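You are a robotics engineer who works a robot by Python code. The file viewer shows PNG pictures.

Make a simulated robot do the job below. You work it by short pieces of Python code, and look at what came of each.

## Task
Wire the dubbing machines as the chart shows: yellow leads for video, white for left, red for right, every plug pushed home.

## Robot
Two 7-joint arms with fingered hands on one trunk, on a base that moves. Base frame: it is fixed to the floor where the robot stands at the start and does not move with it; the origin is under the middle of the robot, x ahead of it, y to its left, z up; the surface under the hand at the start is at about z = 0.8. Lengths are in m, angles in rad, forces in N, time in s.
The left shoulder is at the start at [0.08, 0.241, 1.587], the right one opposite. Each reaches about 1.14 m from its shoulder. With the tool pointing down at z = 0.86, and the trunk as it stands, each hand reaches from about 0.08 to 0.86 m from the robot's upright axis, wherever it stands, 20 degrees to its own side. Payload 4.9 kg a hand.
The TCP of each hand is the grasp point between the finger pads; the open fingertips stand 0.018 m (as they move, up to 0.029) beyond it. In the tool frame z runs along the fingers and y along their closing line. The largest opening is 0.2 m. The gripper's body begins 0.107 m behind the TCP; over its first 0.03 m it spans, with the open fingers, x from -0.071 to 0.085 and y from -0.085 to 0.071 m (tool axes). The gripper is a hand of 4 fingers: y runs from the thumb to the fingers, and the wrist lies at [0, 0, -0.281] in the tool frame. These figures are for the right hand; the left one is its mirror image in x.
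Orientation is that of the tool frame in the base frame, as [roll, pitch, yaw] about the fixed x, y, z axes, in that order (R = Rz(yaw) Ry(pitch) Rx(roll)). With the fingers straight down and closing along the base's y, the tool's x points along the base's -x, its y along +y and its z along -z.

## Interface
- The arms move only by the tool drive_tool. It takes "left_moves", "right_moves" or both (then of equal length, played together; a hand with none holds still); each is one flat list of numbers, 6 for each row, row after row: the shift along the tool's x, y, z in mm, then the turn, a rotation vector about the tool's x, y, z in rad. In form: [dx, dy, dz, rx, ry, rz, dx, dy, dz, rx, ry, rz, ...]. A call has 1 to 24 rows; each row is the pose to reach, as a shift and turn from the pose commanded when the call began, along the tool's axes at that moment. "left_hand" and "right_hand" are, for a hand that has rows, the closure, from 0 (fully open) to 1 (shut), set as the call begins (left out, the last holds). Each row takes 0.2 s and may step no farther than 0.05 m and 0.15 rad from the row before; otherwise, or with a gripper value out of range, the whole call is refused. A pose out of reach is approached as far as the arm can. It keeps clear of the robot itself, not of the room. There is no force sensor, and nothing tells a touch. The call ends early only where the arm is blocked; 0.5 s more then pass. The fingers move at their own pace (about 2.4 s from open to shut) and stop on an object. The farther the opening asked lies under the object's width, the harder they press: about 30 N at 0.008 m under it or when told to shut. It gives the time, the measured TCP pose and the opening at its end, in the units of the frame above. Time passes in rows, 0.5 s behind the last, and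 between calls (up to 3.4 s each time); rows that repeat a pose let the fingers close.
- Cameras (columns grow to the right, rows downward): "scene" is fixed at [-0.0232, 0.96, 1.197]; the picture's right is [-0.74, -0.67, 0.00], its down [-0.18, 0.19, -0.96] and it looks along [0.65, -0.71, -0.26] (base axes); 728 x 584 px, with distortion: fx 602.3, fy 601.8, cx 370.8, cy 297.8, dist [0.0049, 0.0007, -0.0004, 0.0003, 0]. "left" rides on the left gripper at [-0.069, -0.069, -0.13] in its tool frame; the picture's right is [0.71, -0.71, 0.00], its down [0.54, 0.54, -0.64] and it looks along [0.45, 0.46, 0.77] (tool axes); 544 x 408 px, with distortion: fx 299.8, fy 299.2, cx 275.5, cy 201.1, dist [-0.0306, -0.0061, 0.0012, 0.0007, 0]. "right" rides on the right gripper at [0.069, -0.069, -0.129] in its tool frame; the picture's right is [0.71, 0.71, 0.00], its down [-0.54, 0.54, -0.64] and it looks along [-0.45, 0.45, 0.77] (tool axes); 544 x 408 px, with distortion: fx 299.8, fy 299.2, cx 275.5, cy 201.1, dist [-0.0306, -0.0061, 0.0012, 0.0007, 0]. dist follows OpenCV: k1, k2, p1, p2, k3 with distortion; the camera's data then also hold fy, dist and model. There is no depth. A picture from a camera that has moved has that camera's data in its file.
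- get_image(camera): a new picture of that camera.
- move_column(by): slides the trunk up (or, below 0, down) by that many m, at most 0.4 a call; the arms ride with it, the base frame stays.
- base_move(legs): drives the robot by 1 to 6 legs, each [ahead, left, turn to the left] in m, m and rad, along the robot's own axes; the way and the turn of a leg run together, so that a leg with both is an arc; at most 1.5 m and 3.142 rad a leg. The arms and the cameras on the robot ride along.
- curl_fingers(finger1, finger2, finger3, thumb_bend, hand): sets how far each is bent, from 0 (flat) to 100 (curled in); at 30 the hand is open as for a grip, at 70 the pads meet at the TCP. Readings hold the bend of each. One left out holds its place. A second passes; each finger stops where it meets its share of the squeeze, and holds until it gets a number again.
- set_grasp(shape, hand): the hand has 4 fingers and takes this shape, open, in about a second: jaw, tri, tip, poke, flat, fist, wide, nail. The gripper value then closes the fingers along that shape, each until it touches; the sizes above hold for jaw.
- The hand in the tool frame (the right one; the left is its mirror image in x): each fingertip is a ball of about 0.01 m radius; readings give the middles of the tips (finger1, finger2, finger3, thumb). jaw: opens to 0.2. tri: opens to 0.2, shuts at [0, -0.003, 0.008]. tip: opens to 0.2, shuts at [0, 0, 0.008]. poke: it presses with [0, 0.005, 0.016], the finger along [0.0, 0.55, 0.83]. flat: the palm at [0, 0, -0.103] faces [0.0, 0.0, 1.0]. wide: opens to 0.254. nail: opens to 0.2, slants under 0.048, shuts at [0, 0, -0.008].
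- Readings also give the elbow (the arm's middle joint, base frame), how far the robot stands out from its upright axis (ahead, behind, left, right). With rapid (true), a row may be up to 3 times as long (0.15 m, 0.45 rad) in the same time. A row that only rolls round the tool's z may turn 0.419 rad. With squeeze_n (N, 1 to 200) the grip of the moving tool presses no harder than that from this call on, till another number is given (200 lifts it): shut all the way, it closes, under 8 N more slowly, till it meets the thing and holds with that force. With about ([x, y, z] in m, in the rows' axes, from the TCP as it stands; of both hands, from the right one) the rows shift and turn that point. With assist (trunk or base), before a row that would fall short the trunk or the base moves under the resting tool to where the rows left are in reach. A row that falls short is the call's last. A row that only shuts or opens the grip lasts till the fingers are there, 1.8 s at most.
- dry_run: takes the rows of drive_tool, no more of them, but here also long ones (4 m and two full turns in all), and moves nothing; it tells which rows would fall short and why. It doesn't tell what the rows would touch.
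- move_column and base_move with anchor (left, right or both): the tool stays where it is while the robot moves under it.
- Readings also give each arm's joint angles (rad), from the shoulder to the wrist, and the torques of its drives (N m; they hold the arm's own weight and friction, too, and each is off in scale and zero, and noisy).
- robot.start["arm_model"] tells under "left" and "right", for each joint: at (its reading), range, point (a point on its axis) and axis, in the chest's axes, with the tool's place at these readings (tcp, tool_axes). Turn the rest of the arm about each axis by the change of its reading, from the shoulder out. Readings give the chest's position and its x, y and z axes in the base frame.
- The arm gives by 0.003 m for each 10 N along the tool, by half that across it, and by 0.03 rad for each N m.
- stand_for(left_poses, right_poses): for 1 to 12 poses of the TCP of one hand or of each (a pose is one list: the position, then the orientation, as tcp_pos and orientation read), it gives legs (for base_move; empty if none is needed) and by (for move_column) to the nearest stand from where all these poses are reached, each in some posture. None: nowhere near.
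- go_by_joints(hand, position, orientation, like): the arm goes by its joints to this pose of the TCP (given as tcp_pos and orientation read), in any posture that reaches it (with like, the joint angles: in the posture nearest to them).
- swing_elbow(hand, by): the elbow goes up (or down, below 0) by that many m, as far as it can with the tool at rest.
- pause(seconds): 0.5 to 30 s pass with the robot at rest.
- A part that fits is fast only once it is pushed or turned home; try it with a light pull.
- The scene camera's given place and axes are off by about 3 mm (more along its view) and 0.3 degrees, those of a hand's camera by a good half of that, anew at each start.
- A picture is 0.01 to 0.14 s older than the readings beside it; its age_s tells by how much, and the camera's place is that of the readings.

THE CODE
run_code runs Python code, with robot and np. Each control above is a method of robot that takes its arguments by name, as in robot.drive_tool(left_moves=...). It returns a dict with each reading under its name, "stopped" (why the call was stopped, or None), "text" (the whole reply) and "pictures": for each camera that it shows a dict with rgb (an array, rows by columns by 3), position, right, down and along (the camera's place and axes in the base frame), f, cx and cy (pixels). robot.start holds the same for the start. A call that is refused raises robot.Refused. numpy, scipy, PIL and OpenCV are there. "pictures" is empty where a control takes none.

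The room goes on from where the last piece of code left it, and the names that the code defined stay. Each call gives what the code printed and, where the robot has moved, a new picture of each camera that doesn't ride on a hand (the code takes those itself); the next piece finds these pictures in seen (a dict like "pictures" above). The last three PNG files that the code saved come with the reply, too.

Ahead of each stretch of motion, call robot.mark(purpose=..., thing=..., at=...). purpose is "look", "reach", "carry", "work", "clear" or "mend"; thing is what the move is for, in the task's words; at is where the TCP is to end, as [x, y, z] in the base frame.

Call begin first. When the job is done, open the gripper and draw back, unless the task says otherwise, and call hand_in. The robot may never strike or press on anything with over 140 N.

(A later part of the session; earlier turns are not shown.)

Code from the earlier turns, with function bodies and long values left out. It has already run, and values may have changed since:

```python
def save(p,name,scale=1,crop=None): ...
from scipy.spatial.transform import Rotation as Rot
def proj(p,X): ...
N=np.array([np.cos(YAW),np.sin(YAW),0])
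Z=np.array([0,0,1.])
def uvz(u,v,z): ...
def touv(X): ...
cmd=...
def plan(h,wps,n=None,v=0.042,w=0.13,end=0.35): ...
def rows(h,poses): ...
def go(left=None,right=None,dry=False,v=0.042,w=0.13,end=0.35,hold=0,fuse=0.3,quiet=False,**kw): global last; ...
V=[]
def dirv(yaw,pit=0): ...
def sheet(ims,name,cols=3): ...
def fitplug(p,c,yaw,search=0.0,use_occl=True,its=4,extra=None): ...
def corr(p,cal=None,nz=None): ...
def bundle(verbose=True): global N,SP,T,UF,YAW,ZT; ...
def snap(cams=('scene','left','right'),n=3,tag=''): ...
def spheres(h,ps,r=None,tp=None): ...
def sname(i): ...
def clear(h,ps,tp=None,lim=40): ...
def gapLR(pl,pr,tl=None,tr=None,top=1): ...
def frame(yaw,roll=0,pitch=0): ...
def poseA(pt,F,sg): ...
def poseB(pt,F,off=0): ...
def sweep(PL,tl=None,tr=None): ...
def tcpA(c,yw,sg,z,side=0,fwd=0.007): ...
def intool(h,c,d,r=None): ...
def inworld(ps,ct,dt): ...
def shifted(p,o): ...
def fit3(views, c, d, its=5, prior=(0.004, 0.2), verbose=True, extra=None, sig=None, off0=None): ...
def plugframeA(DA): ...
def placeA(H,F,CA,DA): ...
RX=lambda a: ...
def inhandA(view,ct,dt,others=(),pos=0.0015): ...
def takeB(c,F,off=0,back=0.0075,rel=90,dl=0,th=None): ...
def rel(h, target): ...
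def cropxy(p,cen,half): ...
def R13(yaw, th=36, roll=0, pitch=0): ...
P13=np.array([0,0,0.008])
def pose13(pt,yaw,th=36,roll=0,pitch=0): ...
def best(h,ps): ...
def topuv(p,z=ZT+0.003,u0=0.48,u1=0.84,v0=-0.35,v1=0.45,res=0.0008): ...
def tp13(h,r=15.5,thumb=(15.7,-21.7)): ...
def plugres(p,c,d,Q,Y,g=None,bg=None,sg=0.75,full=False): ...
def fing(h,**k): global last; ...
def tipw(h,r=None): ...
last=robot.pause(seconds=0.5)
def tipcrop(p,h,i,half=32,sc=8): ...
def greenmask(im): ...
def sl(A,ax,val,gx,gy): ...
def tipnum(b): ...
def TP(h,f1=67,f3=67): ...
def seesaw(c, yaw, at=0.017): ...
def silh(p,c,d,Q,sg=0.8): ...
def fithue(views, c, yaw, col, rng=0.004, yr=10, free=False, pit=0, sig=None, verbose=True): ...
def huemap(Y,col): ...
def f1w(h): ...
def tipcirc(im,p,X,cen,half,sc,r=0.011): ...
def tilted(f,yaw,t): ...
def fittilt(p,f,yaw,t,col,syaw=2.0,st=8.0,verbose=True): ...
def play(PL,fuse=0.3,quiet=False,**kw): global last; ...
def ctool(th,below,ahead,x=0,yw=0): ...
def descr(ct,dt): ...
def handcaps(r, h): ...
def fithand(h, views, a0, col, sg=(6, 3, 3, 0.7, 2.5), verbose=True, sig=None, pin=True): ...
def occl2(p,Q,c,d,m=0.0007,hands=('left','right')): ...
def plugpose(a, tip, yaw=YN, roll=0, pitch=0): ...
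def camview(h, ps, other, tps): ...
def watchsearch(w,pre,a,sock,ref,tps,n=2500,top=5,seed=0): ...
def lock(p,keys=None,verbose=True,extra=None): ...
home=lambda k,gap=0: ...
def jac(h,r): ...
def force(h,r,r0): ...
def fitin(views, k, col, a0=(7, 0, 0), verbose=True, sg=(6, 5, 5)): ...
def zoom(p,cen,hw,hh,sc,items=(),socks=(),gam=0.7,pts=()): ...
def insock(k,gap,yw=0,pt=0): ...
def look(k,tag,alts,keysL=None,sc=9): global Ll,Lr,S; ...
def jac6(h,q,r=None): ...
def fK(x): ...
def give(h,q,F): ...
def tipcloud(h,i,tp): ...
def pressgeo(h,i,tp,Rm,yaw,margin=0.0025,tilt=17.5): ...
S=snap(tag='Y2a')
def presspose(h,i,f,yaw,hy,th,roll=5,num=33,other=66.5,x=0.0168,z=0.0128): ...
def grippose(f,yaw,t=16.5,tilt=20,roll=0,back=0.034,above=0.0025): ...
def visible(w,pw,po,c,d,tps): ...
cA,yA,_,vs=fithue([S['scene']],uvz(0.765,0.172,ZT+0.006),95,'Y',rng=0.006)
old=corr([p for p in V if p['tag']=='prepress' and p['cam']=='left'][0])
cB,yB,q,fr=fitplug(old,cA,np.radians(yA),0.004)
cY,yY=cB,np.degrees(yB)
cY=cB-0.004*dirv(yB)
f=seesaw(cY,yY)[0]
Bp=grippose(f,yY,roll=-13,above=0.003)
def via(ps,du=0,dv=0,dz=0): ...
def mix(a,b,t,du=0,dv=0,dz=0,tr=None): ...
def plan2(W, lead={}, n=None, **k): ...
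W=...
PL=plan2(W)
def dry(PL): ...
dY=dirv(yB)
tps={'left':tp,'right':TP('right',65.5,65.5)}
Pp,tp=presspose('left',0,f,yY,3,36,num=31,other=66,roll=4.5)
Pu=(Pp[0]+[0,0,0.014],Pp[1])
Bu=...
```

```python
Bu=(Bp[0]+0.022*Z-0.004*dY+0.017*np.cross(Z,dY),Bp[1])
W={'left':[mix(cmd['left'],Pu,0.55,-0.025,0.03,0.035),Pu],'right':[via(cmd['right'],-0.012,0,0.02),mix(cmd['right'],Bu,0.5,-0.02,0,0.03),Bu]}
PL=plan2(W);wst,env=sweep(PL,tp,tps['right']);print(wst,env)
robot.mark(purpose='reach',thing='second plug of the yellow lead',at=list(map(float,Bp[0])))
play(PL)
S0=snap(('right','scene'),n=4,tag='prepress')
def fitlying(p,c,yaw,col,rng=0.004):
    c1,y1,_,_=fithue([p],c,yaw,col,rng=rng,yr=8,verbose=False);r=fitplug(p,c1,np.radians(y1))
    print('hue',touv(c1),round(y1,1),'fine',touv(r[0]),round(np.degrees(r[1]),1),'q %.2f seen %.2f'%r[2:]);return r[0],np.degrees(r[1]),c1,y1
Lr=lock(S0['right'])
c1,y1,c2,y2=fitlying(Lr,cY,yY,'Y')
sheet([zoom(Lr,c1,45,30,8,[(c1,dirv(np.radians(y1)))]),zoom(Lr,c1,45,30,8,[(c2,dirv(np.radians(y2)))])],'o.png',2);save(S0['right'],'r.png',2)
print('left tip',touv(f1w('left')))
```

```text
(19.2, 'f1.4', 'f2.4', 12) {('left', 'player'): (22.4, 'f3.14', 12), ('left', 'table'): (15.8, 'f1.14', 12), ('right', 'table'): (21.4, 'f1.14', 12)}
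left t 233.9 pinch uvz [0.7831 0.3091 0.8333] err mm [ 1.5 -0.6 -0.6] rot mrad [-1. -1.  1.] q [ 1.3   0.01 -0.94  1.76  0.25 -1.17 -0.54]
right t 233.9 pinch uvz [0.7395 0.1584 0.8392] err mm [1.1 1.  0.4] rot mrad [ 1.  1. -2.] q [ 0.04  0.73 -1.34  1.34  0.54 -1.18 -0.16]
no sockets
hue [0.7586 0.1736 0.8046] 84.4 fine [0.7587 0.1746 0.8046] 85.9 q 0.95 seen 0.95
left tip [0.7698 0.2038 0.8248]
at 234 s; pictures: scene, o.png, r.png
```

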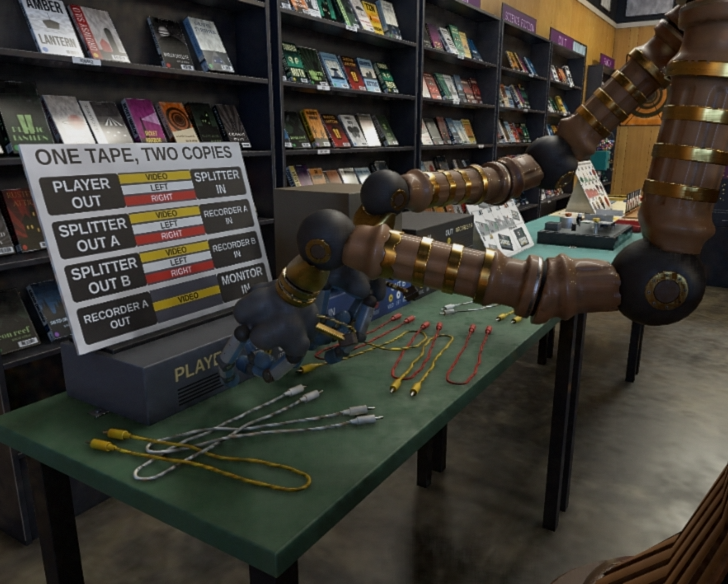

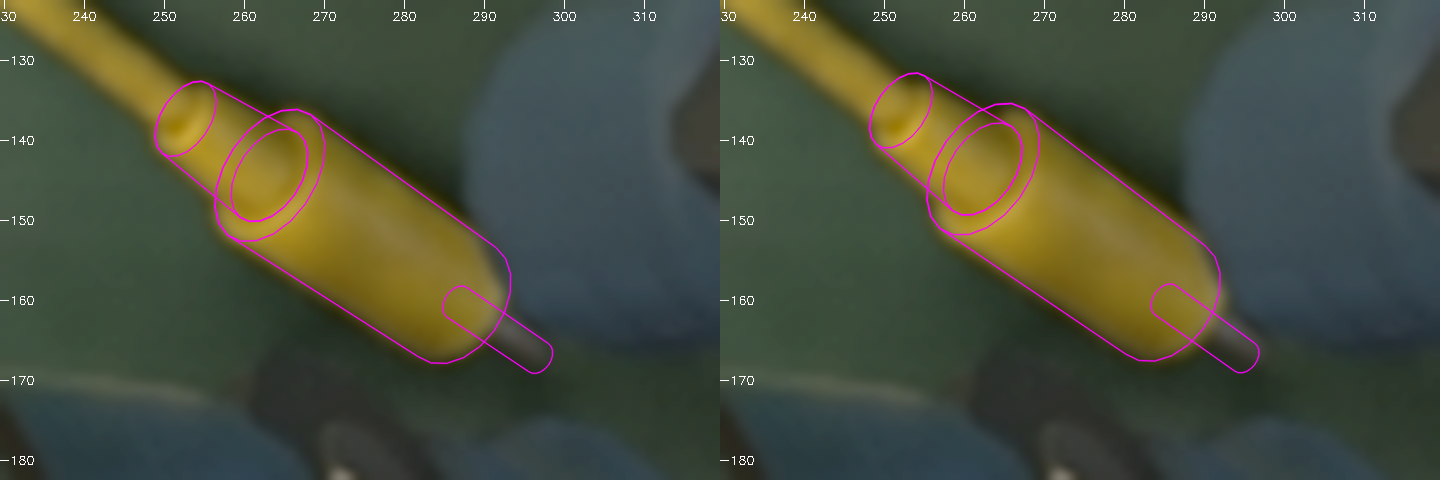

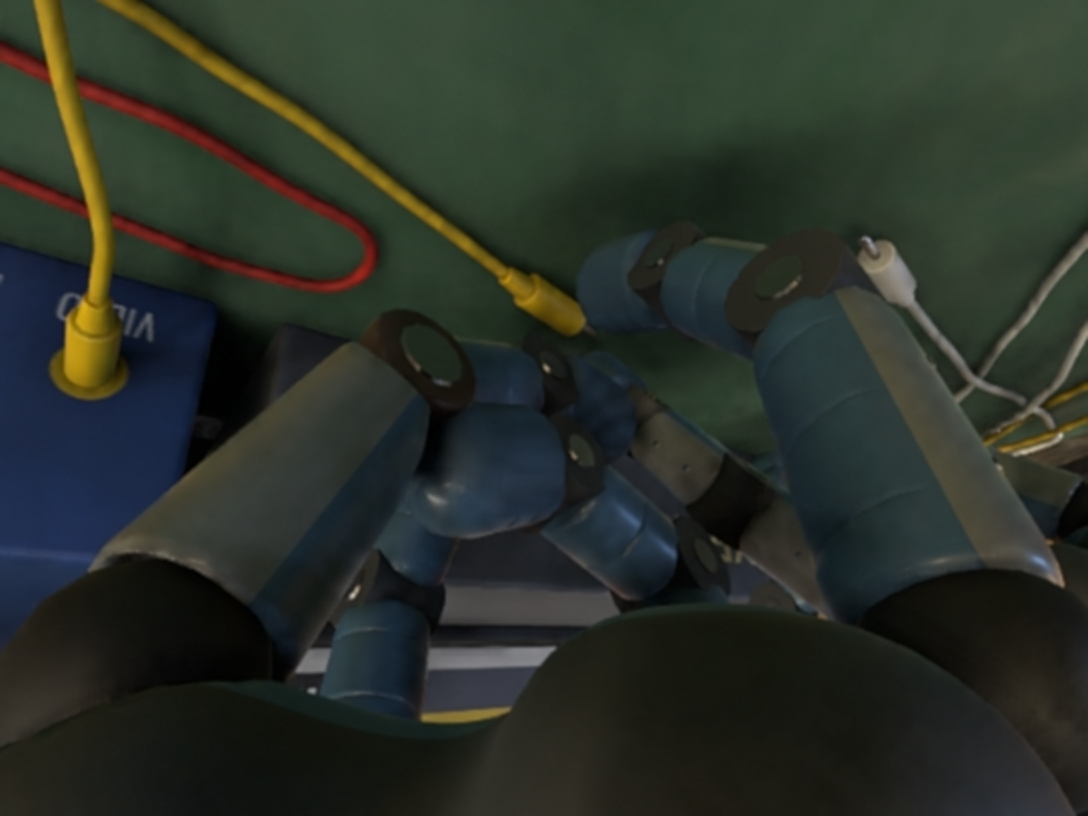

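```python
cY=uvz(0.7591,0.1738,ZT+0.006);yY=85.3;dY=dirv(np.radians(yY));f=seesaw(cY,yY)[0]
Pp,tp=presspose('left',0,f,yY,3,36,num=31,other=66,roll=4.5)
robot.mark(purpose='work',thing='pin of the yellow plug, pressed down to tip the barrel up',at=list(map(float,Pp[0])))
play({'left':[via(Pp,0,0,0.007),via(Pp,0,0,0.003),Pp]},fuse=0);print('left tip',touv(f1w('left')-f)*1e3)
S=snap(('right','scene'),n=4,tag='pressed')
fB=seesaw(c1,y1)[0]
f1_,yw1,t1=fittilt(S['right'],fB-0.001*dY,np.radians(yY),np.radians(15),'Y')
cT,dT=tilted(f1_,yw1,t1)
sheet([zoom(S['right'],cT,45,30,8,[(cT,dT)]),zoom(S['scene'],cT,30,20,12,[(cT,dT)])],'o.png',2)
```

```text
left t 235.0 pinch uvz [0.7809 0.3095 0.8208] err mm [ 1.2 -0.7  0.9] rot mrad [-0. -1.  1.] q [ 1.3   0.   -0.94  1.73  0.25 -1.14 -0.56]
left tip [ 5.2647 17.8236 13.5514]
tilt fit: along -4.7 left 2.1 yaw 84.4 tilt 0.1
tilt fit: along -6.3 left 3.4 yaw 82.4 tilt 7.4
at 235 s; pictures: scene, o.png
```

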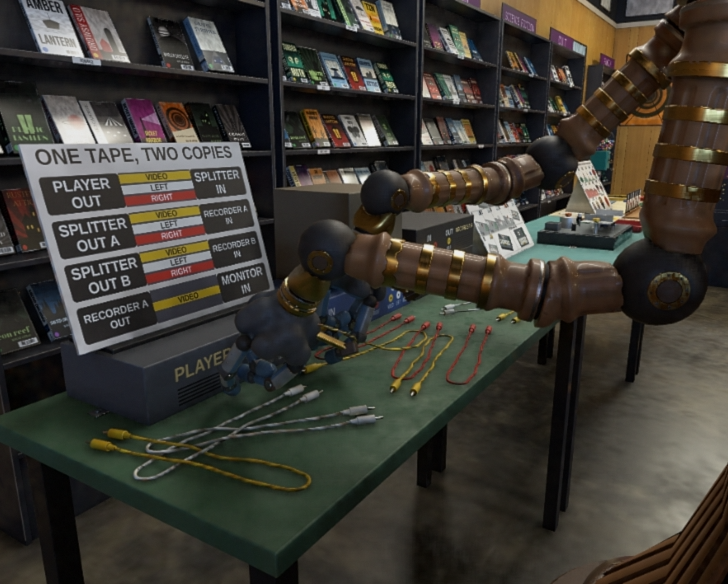

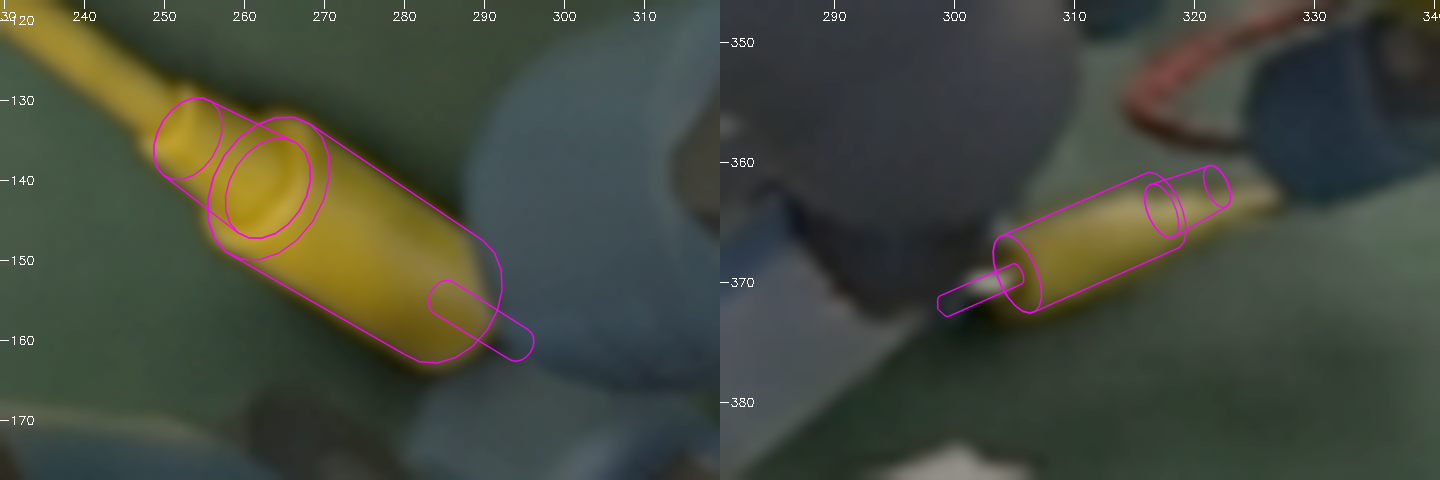

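```python
c3,y3,c4,y4=fitlying(S['right'],c1-0.004*dY+0.002*np.cross(Z,dY),85,'Y',0.002)
sh=cY-(c1+c2)/2;cN=(c3+c4)/2+sh*[1,1,0];yY=(y3+y4)/2;dY=dirv(np.radians(yY));f=seesaw(cN,yY)[0]
Pp,tp=presspose('left',0,f,yY,3,36,num=31,other=66,roll=4.5,x=0.0135)
Pp=via(Pp,-0.0007,0,0)
robot.mark(purpose='mend',thing='pin of the yellow plug, pressed down to tip the barrel up',at=list(map(float,Pp[0])))
play({'left':[via(cmd['left'],0,0,0.008),via(Pp,0,0,0.009),via(Pp,0,0,0.005),via(Pp,0,0,0.002),Pp]},fuse=0);print('left tip',(f1w('left')-f)@frame(yY)*1e3)
S=snap(('right','scene'),n=4,tag='pressed')
fB=seesaw(c3,y3)[0]
f1_,yw1,t1=fittilt(S['right'],fB-0.002*dY,np.radians(yY),np.radians(15),'Y')
cT,dT=tilted(f1_,yw1,t1)
sheet([zoom(S['right'],cT,45,30,8,[(cT,dT)]),zoom(S['scene'],cT,30,20,12,[(cT,dT)]),zoom(S['right'],cT,45,30,8),zoom(S['scene'],cT,30,20,12)],'o.png',2)
```

```text
hue [0.755  0.1696 0.8046] 83.9 fine [0.7548 0.1711 0.8046] 87.0 q 0.92 seen 0.84
left t 236.6 pinch uvz [0.7755 0.3018 0.8206] err mm [ 1.2 -1.4  0.7] rot mrad [ 1. -3. -0.] q [ 1.3  -0.03 -0.92  1.75  0.24 -1.15 -0.58]
left tip [14.3688  0.0191 13.2541]
tilt fit: along -3.7 left 0.9 yaw 85.1 tilt 22.7
tilt fit: along -0.7 left 1.0 yaw 86.0 tilt 20.0
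at 237 s; pictures: scene, o.png
```

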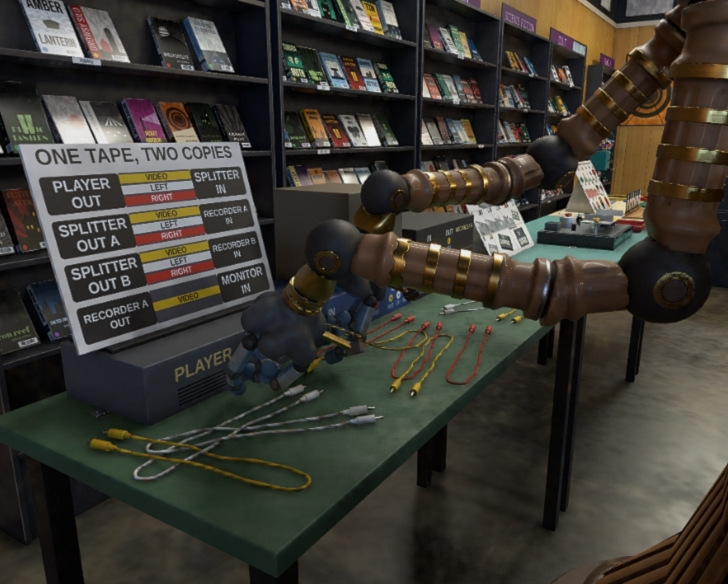

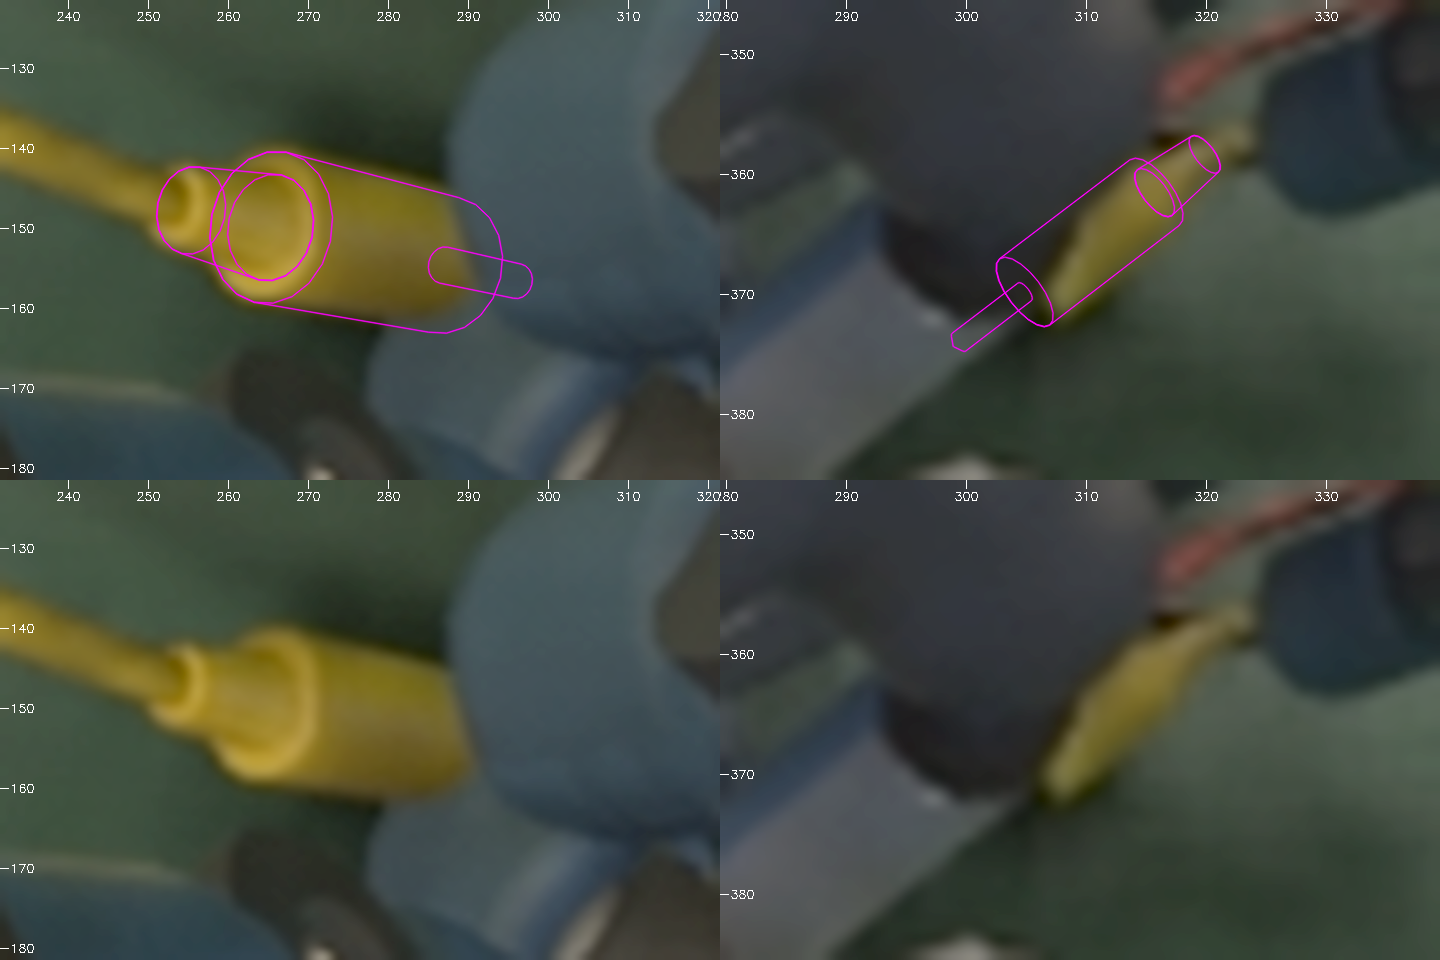

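```python
fT=f1_-0.001*dirv(yw1);yT=np.degrees(yw1);tT=19.7;cT,dT=tilted(fT,yw1,np.radians(tT))
Bp=rel('right',grippose(fT,yT,tT,tilt=17,roll=-13,above=0.0025))
print(clear('right',Bp,TP('right',65.5,65.5)),gapLR(cmd['left'],Bp,None,TP('right',65.5,65.5)))
robot.mark(purpose='reach',thing='second plug of the yellow lead',at=list(map(float,Bp[0])))
go(right=[mix(cmd['right'],Bp,0.85,0,0,0.008),Bp],v=0.025,fuse=0);tipw('right')
Sd=snap(('right',),n=3,tag='down')
fing('right',finger1=72,finger3=72);tipw('right')
S=snap(('right','scene'),n=4,tag='shut')
sheet([zoom(Sd['right'],cT,45,30,8,[(cT,dT)]),zoom(S['right'],cT,45,30,8,[(cT,dT)])],'o.png',2)
```

```text
{'player': (12.7, 'f3.4'), 'table': (0.3, 'f1.14')} [(14.0, 'f1.4', 'f2.4')]
right t 237.5 pinch uvz [0.7471 0.1546 0.819 ] err mm [-0.4  1.9 -0.3] rot mrad [-3. -3.  2.] q [-0.01  0.74 -1.33  1.25  0.56 -1.16 -0.2 ]
  tips tool [[23.3, -0.3, 7.9], [-21.6, -1.5, 7.8]] heights 13.8 23.3 apart 44.9
right t 239.0 [71.0, 100.0, 71.0, 82.0] [[8.3, 0.2, 6.3], [0.5, -25.2, -60.3], [-7.9, 0.0, 6.5], [0.2, 16.2, -16.9]]
  tips tool [[8.3, 0.2, 6.3], [-7.9, 0.0, 6.5]] heights 18.7 22.0 apart 16.2
at 239 s; pictures: scene, o.png
```

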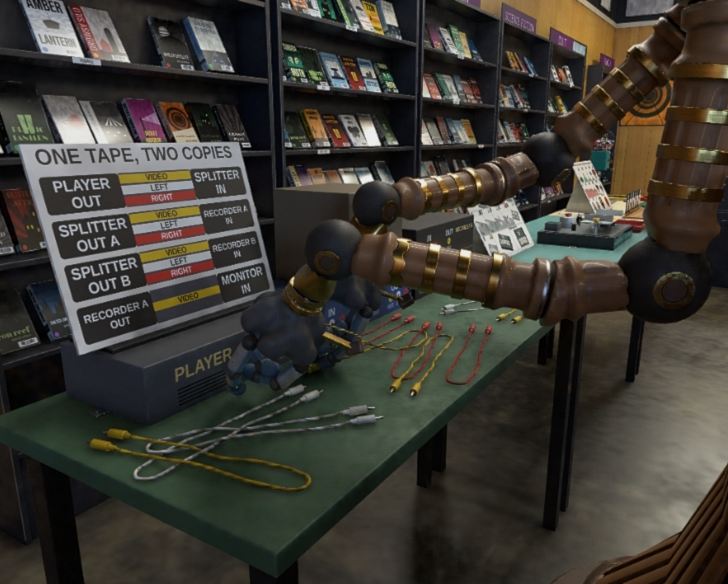

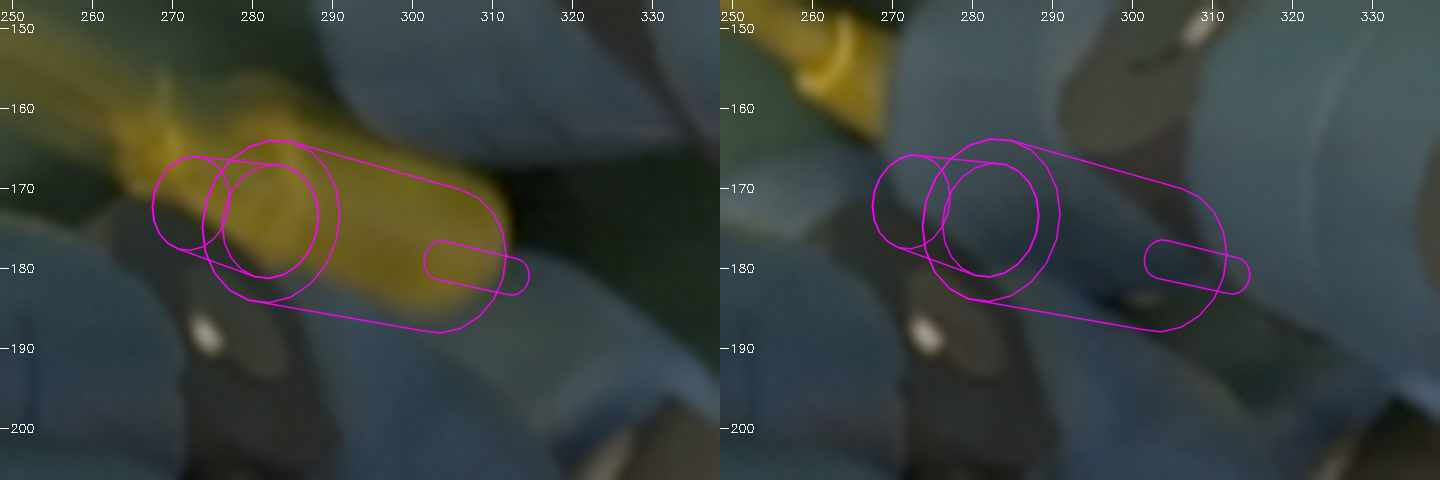

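```python
robot.mark(purpose='mend',thing='second plug of the yellow lead',at=list(map(float,cmd['right'][0])))
fing('right',finger1=65.5,finger3=65.5)
play({'left':[via(cmd['left'],0,0.001,0.006),via(cmd['left'],0,0.002,0.012)]},fuse=0)
S=snap(('right','scene'),n=4,tag='flat')
c3,y3,c4,y4=fitlying(S['right'],c3-0.006*dY,85,'Y',0.004)
sheet([zoom(S['right'],c3,45,30,8,[(c3,dirv(np.radians(y3)))]),zoom(S['scene'],c3,30,20,12,[(c3,dirv(np.radians(y3)))])],'o.png',2);save(S['right'],'r.png',2)
```

```text
right t 240.3 [65.0, 100.0, 65.0, 83.0] [[21.9, -0.1, 7.6], [0.7, -24.0, -60.4], [-23.1, -0.3, 7.7], [-0.1, 17.0, -17.1]]
left t 241.1 pinch uvz [0.7747 0.3055 0.832 ] err mm [0.4 0.3 0.1] rot mrad [-2. -2. -0.] q [ 1.3  -0.03 -0.92  1.78  0.24 -1.18 -0.57]
hue [0.7518 0.1667 0.8046] 91.8 fine [0.751  0.167  0.8046] 93.6 q 0.95 seen 0.87
at 241 s; pictures: scene, o.png, r.png
```

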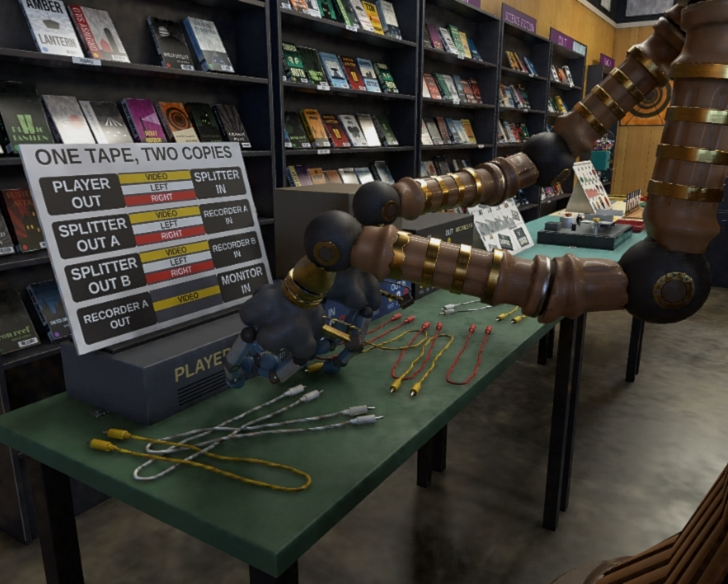

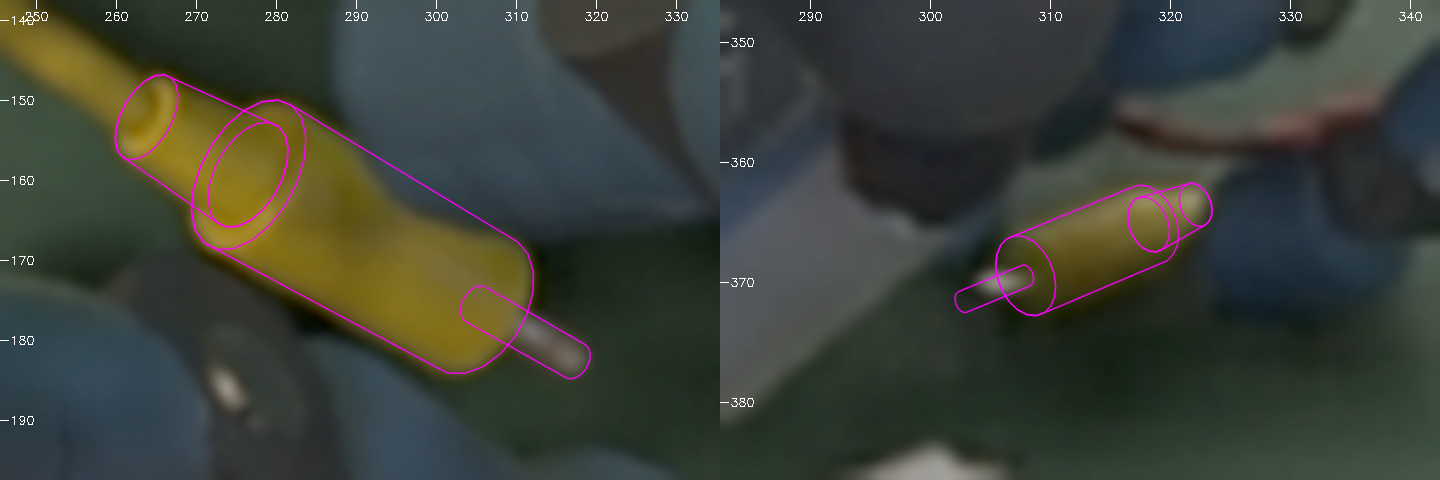

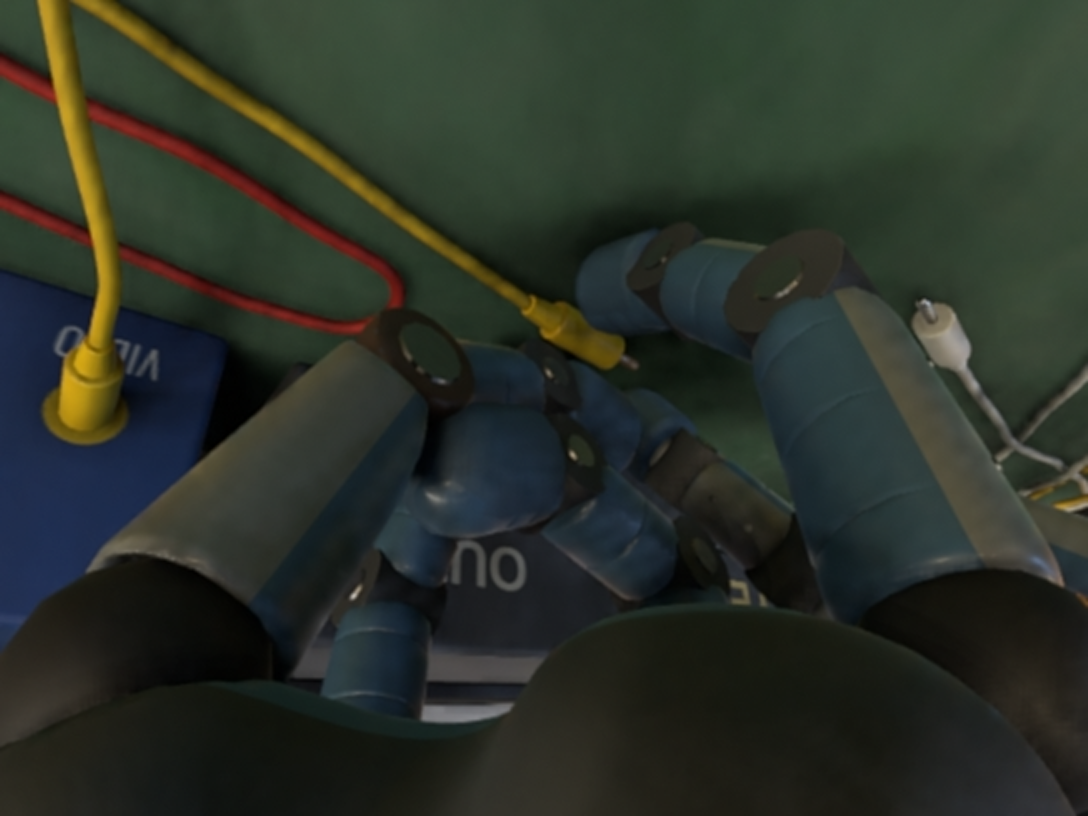

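```python
import inspect,time
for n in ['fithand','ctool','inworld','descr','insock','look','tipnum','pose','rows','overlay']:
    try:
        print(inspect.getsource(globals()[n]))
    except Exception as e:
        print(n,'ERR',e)
ps=snap(['scene','left','right'],1,'ctx')
```

```text
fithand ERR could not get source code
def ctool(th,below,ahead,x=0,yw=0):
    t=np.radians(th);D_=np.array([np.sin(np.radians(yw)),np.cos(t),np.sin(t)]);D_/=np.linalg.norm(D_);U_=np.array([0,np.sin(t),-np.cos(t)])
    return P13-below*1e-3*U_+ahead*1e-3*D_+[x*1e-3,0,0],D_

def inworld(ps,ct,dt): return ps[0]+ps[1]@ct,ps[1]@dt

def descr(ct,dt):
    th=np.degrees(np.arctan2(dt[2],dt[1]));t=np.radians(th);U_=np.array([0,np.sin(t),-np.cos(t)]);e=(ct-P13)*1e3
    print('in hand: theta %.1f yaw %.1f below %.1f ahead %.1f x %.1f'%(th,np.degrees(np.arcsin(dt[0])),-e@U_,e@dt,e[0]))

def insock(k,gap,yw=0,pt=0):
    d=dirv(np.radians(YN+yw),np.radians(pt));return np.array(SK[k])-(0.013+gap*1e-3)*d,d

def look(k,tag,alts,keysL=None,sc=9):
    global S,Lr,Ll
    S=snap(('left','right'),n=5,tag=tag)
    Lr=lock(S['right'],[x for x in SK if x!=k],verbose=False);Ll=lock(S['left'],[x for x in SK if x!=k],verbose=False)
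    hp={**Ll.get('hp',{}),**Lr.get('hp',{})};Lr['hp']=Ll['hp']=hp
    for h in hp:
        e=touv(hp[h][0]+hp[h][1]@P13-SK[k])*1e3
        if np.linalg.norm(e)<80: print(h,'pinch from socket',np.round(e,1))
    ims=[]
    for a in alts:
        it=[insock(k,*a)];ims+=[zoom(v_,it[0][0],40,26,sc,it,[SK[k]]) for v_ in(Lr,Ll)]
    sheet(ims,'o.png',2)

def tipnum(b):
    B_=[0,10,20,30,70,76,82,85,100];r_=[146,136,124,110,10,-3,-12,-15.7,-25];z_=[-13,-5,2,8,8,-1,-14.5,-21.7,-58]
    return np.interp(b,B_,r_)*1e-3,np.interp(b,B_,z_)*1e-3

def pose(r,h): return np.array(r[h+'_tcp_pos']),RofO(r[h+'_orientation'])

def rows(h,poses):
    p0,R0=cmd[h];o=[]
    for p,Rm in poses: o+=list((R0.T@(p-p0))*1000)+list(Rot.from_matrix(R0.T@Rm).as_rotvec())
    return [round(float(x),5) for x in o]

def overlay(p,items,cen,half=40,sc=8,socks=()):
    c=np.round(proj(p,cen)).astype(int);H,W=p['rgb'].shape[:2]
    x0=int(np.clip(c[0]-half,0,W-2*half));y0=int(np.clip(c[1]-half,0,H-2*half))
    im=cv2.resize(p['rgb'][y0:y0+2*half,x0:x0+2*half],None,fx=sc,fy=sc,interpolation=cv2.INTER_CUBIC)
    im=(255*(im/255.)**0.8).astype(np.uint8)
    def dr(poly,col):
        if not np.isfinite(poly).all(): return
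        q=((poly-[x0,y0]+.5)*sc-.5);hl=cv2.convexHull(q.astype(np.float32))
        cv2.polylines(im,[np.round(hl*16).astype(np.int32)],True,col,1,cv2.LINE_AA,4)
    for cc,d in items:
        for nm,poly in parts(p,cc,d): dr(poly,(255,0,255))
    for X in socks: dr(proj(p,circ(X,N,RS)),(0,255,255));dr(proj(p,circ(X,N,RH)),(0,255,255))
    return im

at 241 s; pictures: none, as the robot has not moved
```

```python
save(ps['scene'],'a.png',1.6);save(ps['left'],'b.png',2);save(ps['right'],'c.png',2)
print(last['text'])
print(touv(c3),y3,touv(c4),y4)
```

```text
clock: 241.1
left_tcp_pos: [0.7058, 0.4337, 0.8384]
left_orientation: [2.511, -0.076, 1.623]
left_width: 0.0948
left_shape: fingers
left_bend: [31.0, 100.0, 66.0, 82.0]
left_fingertips: [[-0.1058, -0.0001, 0.0074], [0.0001, -0.0238, -0.0571], [0.0201, 0.0004, 0.0088], [0.0004, 0.0145, -0.0111]]
left_joint angles: [1.295, -0.028, -0.915, 1.78, 0.239, -1.178, -0.574]
left_joint torques: [-0.6, 9.64, -2.12, 11.93, 0.77, 1.19, 0.05]
left_elbow: [0.1881, 0.1797, 1.0293]
right_tcp_pos: [0.7082, 0.2777, 0.825]
right_orientation: [2.855, 0.219, -3.127]
right_width: 0.0238
right_shape: fingers
right_bend: [65.0, 100.0, 65.0, 84.0]
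right_fingertips: [[0.0219, -0.0001, 0.0076], [0.0007, -0.024, -0.0604], [-0.0231, -0.0003, 0.0077], [-0.0001, 0.0173, -0.0186]]
right_joint angles: [-0.01, 0.745, -1.332, 1.246, 0.56, -1.159, -0.201]
right_joint torques: [-0.5, 30.95, 9.52, 9.22, -0.36, 0.62, -0.03]
right_elbow: [0.5418, -0.1997, 1.1561]
left joints allow a turn about the tool's z of: [2.443, -3.491]
trunk travel left (down, up): [-0.494, 0.346]
robot x, y, heading: [0.1231, -0.0813, 0.194]
stands out: [0.707, 0.3, 0.472, 0.318]
chest position: [0.1283, -0.0773, 1.4761]
chest axes: [[0.9824, 0.1866, -0.0036], [-0.1866, 0.9824, -0.0014], [0.0033, 0.002, 1.0]]
[0.751  0.167  0.8046] 93.56232502007748 [0.7518 0.1667 0.8046] 91.76350632091622
at 241 s; pictures: a.png, b.png, c.png
```

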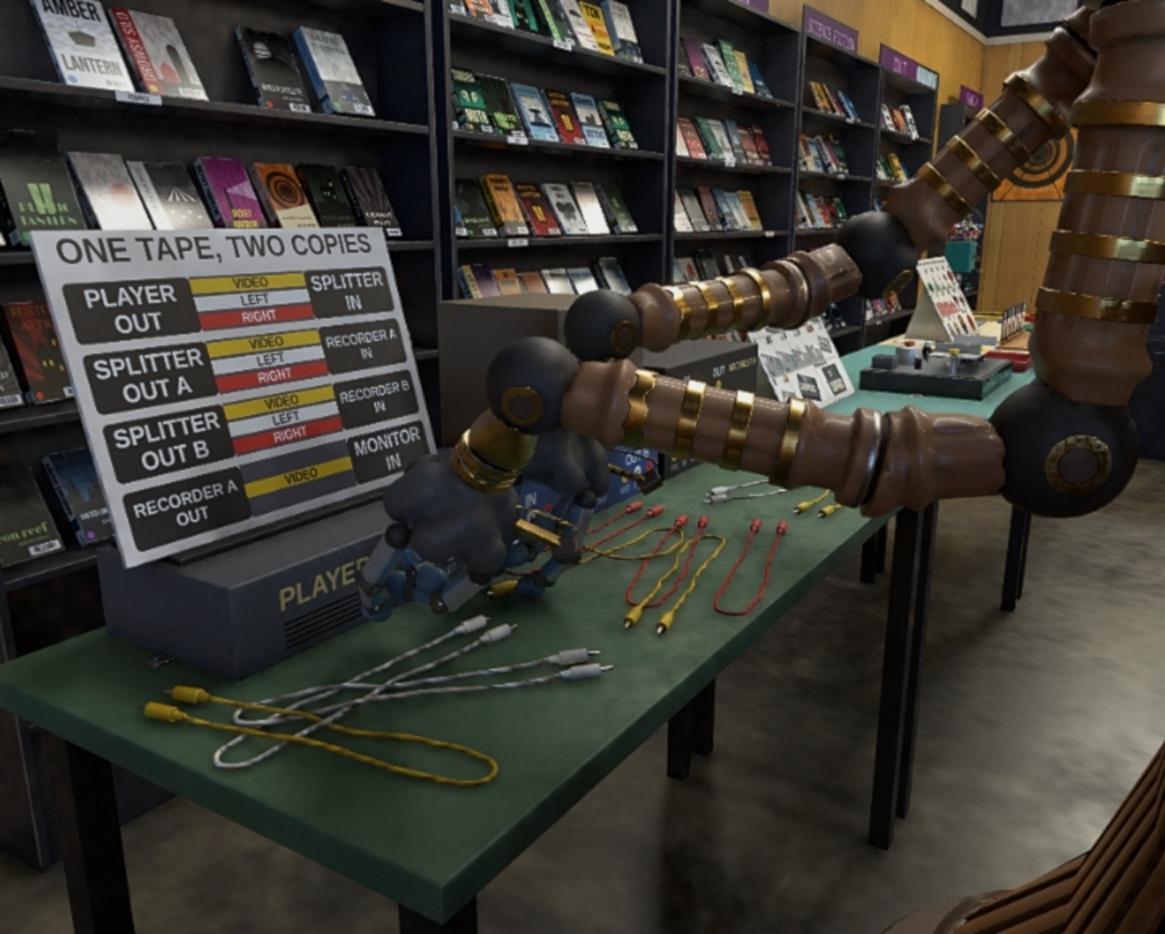

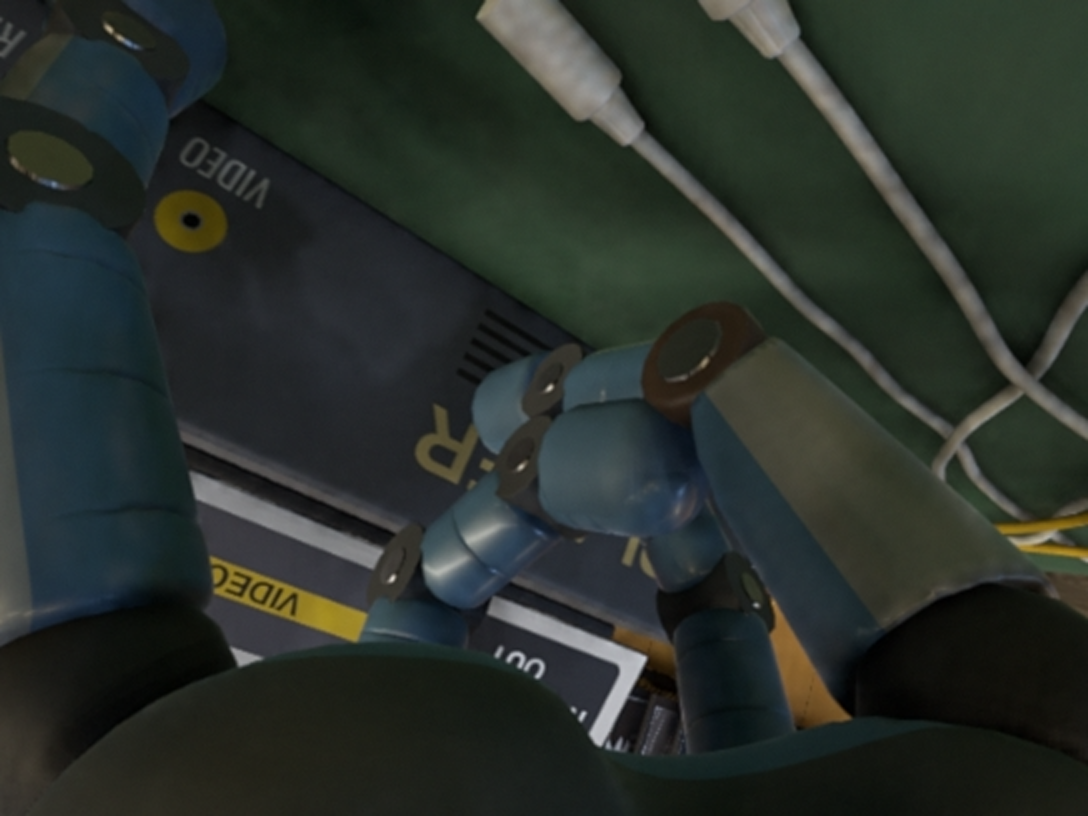

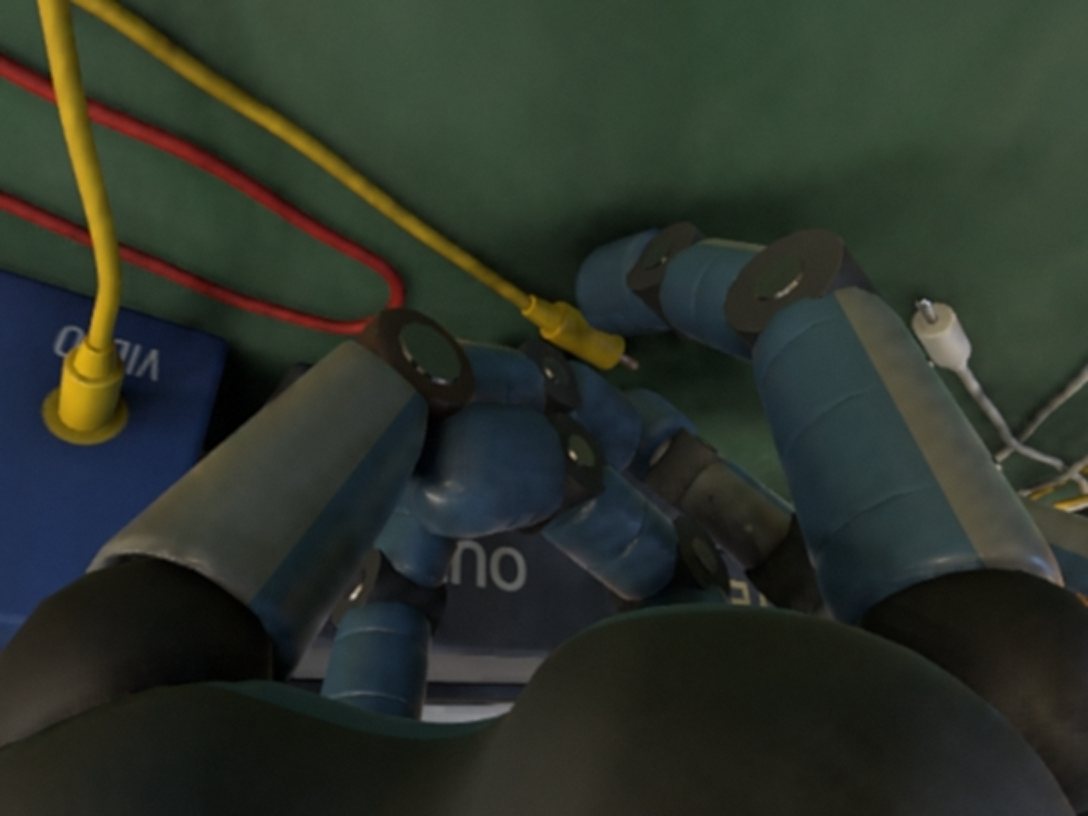

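```python
S=snap(('right',),5,'y2a')
Lr=lock(S['right'],verbose=True)
c5,y5,c6,y6=fitlying(S['right'],c3,93,'Y')
c=(c5+c6)/2;yw=(y5+y6)/2
f,_=seesaw(c,yw)
print(touv(f),yw)
tipw('right');tipw('left')
for roll in(-13,-9,-6,-3):
  for tilt in (13,):
    G=grippose(f-0.002*dirv(np.radians(yw)),yw,16,tilt,roll)
    for num in (66.5,67.3):
        tp=TP('right',num,num);X=G[0]+np.array(tp)@G[1].T
        print(roll,tilt,num,'P13',touv(G[0]+G[1]@P13),'h',np.round((X[:,2]-ZT)*1e3,1),clear('right',G,tp,25))
for num in(31,37):
    Pp,tp=presspose('left',0,f,yw,yw-85,36,4.5,num,66,0.0142,0.013)
    G=grippose(f-0.002*dirv(np.radians(yw)),yw,16,13,-9)
    print(num,clear('left',Pp,tp,25),gapLR(Pp,G,tp,TP('right',66.5,66.5),3),best('left',Pp))
print(best('right',G))
sheet([zoom(S['right'],c,50,35,8,[(c5,dirv(np.radians(y5)))]),zoom(S['right'],c,50,35,8,[(c6,dirv(np.radians(y6)))])],'o.png',2)
```

```text
no sockets
hue [0.7519 0.1667 0.8046] 91.8 fine [0.751  0.167  0.8046] 93.5 q 0.95 seen 0.87
[0.7531 0.1797 0.7986] 92.64843533692401
  tips tool [[21.9, -0.1, 7.6], [-23.1, -0.3, 7.7]] heights 14.5 24.1 apart 45.0
  tips tool [[-105.8, -0.1, 7.4], [20.1, 0.4, 8.8]] heights 25.7 34.4 apart 125.9
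-13 13 66.5 P13 [0.7484 0.1477 0.8161] h [13.4 75.3 21.5 45.7] {'player': (12.1, 'f3.4'), 'table': (-0.9, 'f1.14')}
-13 13 67.3 P13 [0.7484 0.1477 0.8161] h [13.9 75.3 21.1 45.7] {'player': (14.0, 'f3.4'), 'table': (-0.4, 'f1.14')}
-9 13 66.5 P13 [0.7486 0.1477 0.8161] h [14.7 75.9 20.3 46.1] {'player': (8.0, 'f3.4'), 'table': (0.6, 'f1.14')}
-9 13 67.3 P13 [0.7486 0.1477 0.8161] h [15.  75.9 20.  46.1] {'player': (9.9, 'f3.4'), 'table': (0.9, 'f1.14')}
-6 13 66.5 P13 [0.7487 0.1477 0.8162] h [15.6 76.2 19.4 46.3] {'player': (5.1, 'f3.4'), 'table': (1.6, 'f1.14')}
-6 13 67.3 P13 [0.7487 0.1477 0.8162] h [15.8 76.2 19.2 46.3] {'player': (7.0, 'f3.4'), 'table': (1.8, 'f1.14')}
-3 13 66.5 P13 [0.7489 0.1477 0.8162] h [16.6 76.4 18.5 46.4] {'player': (2.4, 'f3.4'), 'table': (2.7, 'f1.14')}
-3 13 67.3 P13 [0.7489 0.1477 0.8162] h [16.7 76.4 18.4 46.4] {'player': (4.3, 'f3.4'), 'table': (2.8, 'f1.14')}
31 {'table': (2.0, 'f1.14')} [(15.6, 'f1.6', 'f2.4'), (16.0, 'f1.11', 'th.14'), (25.5, 'f1.14', 'f3.14')] err 0.0 q [ 0.15 -0.05  0.17  1.77  0.18 -1.12 -0.43] elbow [0.17 0.18 1.03]
37 {'table': (1.0, 'f1.14')} [(7.1, 'f1.4', 'f2.4'), (9.0, 'f1.10', 'th.14'), (22.1, 'f1.11', 'f1.14')] err 0.0 q [ 0.13 -0.06  0.16  1.78  0.16 -1.11 -0.39] elbow [0.16 0.18 1.03]
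err 0.1 q [-0.46  0.53 -0.38  1.13  0.21 -1.36 -0.69] elbow [ 0.44 -0.13  1.11]
at 241 s; pictures: o.png
```

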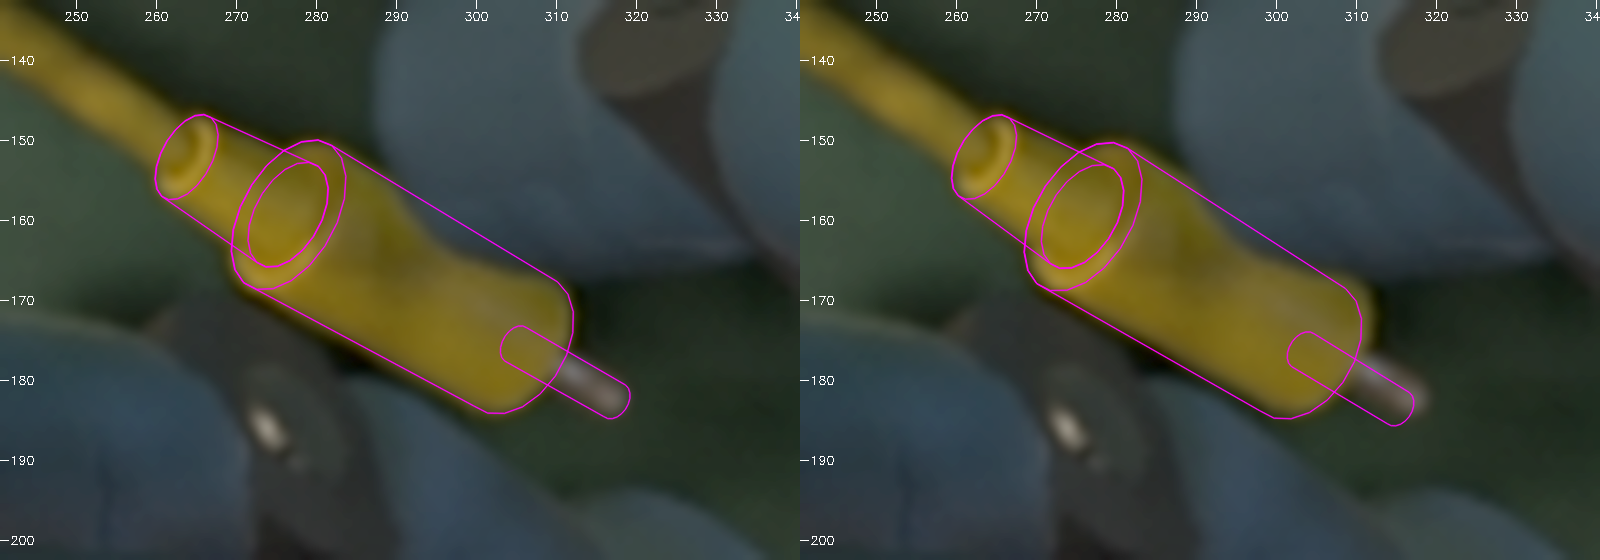

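```python
c=0.7*c5+0.3*c6;yw=93.1;f,_=seesaw(c,yw);d=dirv(np.radians(yw))
G=grippose(f-0.002*d,yw,16,14,-7)
Pp,tpl=presspose('left',0,f,yw,yw-88,36,4.5,33,66,0.0142,0.013)
print(clear('left',Pp,tpl,25),gapLR(Pp,G,tpl,TP('right',66.5,66.5),3))
print(np.round(np.array(last['left_fingertips'][0])*1e3,1),np.round(np.array(tpl[0])*1e3,1))
# use the finger as it stands (31): true tip from the readings
Pp,tpl=presspose('left',0,f,yw,yw-88,36,4.5,31,66,0.0142,0.013)
tipL=np.array(last['left_fingertips'][0]);Pp=(Pp[0]+Pp[1]@(np.array(tpl[0])-tipL),Pp[1])
Gc=rel('right',G);Pc=rel('left',Pp)
print(touv(cmd['left'][0]),touv(Pc[0]),touv(cmd['right'][0]),touv(Gc[0]))
PL=plan2({'right':[mix(cmd['right'],Gc,0.6,dz=0.002),Gc],'left':[via(Pc,dz=0.009)]})
print(len(PL['left']),sweep(PL,tpl,TP('right',65.5,65.5)))
```

```text
{'table': (1.6, 'f1.14')} [(14.9, 'f1.10', 'th.14'), (15.9, 'f1.4', 'f2.4'), (24.8, 'f1.12', 'f1.14')]
[-105.8   -0.1    7.4] [-102.5    0.     8. ]
[0.7696 0.3053 0.8383] [0.7588 0.2998 0.8259] [0.7457 0.1498 0.8253] [0.7478 0.1441 0.8241]
2 ((14.3, 'f1.6', 'f2.4', 0), {('left', 'table'): (10.0, 'f1.14', 1), ('right', 'player'): (3.5, 'f3.4', 1), ('right', 'table'): (1.3, 'f1.14', 1)})
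at 241 s; pictures: none, as the robot has not moved
```

```python
robot.mark(purpose='reach',thing='yellow lead plug for Player OUT',at=[float(x) for x in G[0]])
PL=plan2({'right':[mix(cmd['right'],Gc,0.6,dz=0.003),Gc],'left':[via(Pc,dz=0.009)]},n=3)
r=play(PL)
fing('right',finger1=66.8,finger3=66.8);tipw('right');tipw('left')
S=snap(('right',),4,'y2a')
c5,y5,c6,y6=fitlying(S['right'],c,93,'Y')
print('left tip rel. fulcrum',np.round(np.array([d,np.cross(Z,d),Z])@(f1w('left')-(c5*[1,1,0]+Z*ZT+0.013*d))*1e3,1))
sheet([zoom(S['right'],c,70,50,8,[(c5,dirv(np.radians(y5)))],pts=[f1w('left')])],'o.png',2)
```

```text
right t 242.2 pinch uvz [0.749  0.1481 0.816 ] err mm [ 0.2  2.1 -0.4] rot mrad [ 2.  1. -1.] q [-0.04  0.79 -1.29  1.16  0.73 -1.19 -0.35]
left t 242.2 pinch uvz [0.763  0.3001 0.8292] err mm [-0.5  0.2  0.8] rot mrad [-0.  3. -8.] q [ 1.3  -0.08 -0.9   1.8   0.19 -1.18 -0.57]
right t 243.5 [66.0, 100.0, 66.0, 85.0] [[20.3, -0.1, 7.9], [-0.1, -23.8, -59.5], [-19.7, 0.0, 7.6], [-0.1, 15.0, -13.6]]
  tips tool [[20.3, -0.1, 7.9], [-19.7, 0.0, 7.6]] heights 14.9 19.8 apart 40.0
  tips tool [[-105.8, -0.1, 7.4], [20.1, 0.4, 8.8]] heights 22.6 31.9 apart 125.9
hue [0.7492 0.1649 0.8046] 97.2 fine [0.7503 0.166  0.8046] 93.3 q 0.80 seen 0.62
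left tip rel. fulcrum [16.2  0.7 22.6]
at 243 s; pictures: scene, o.png
```

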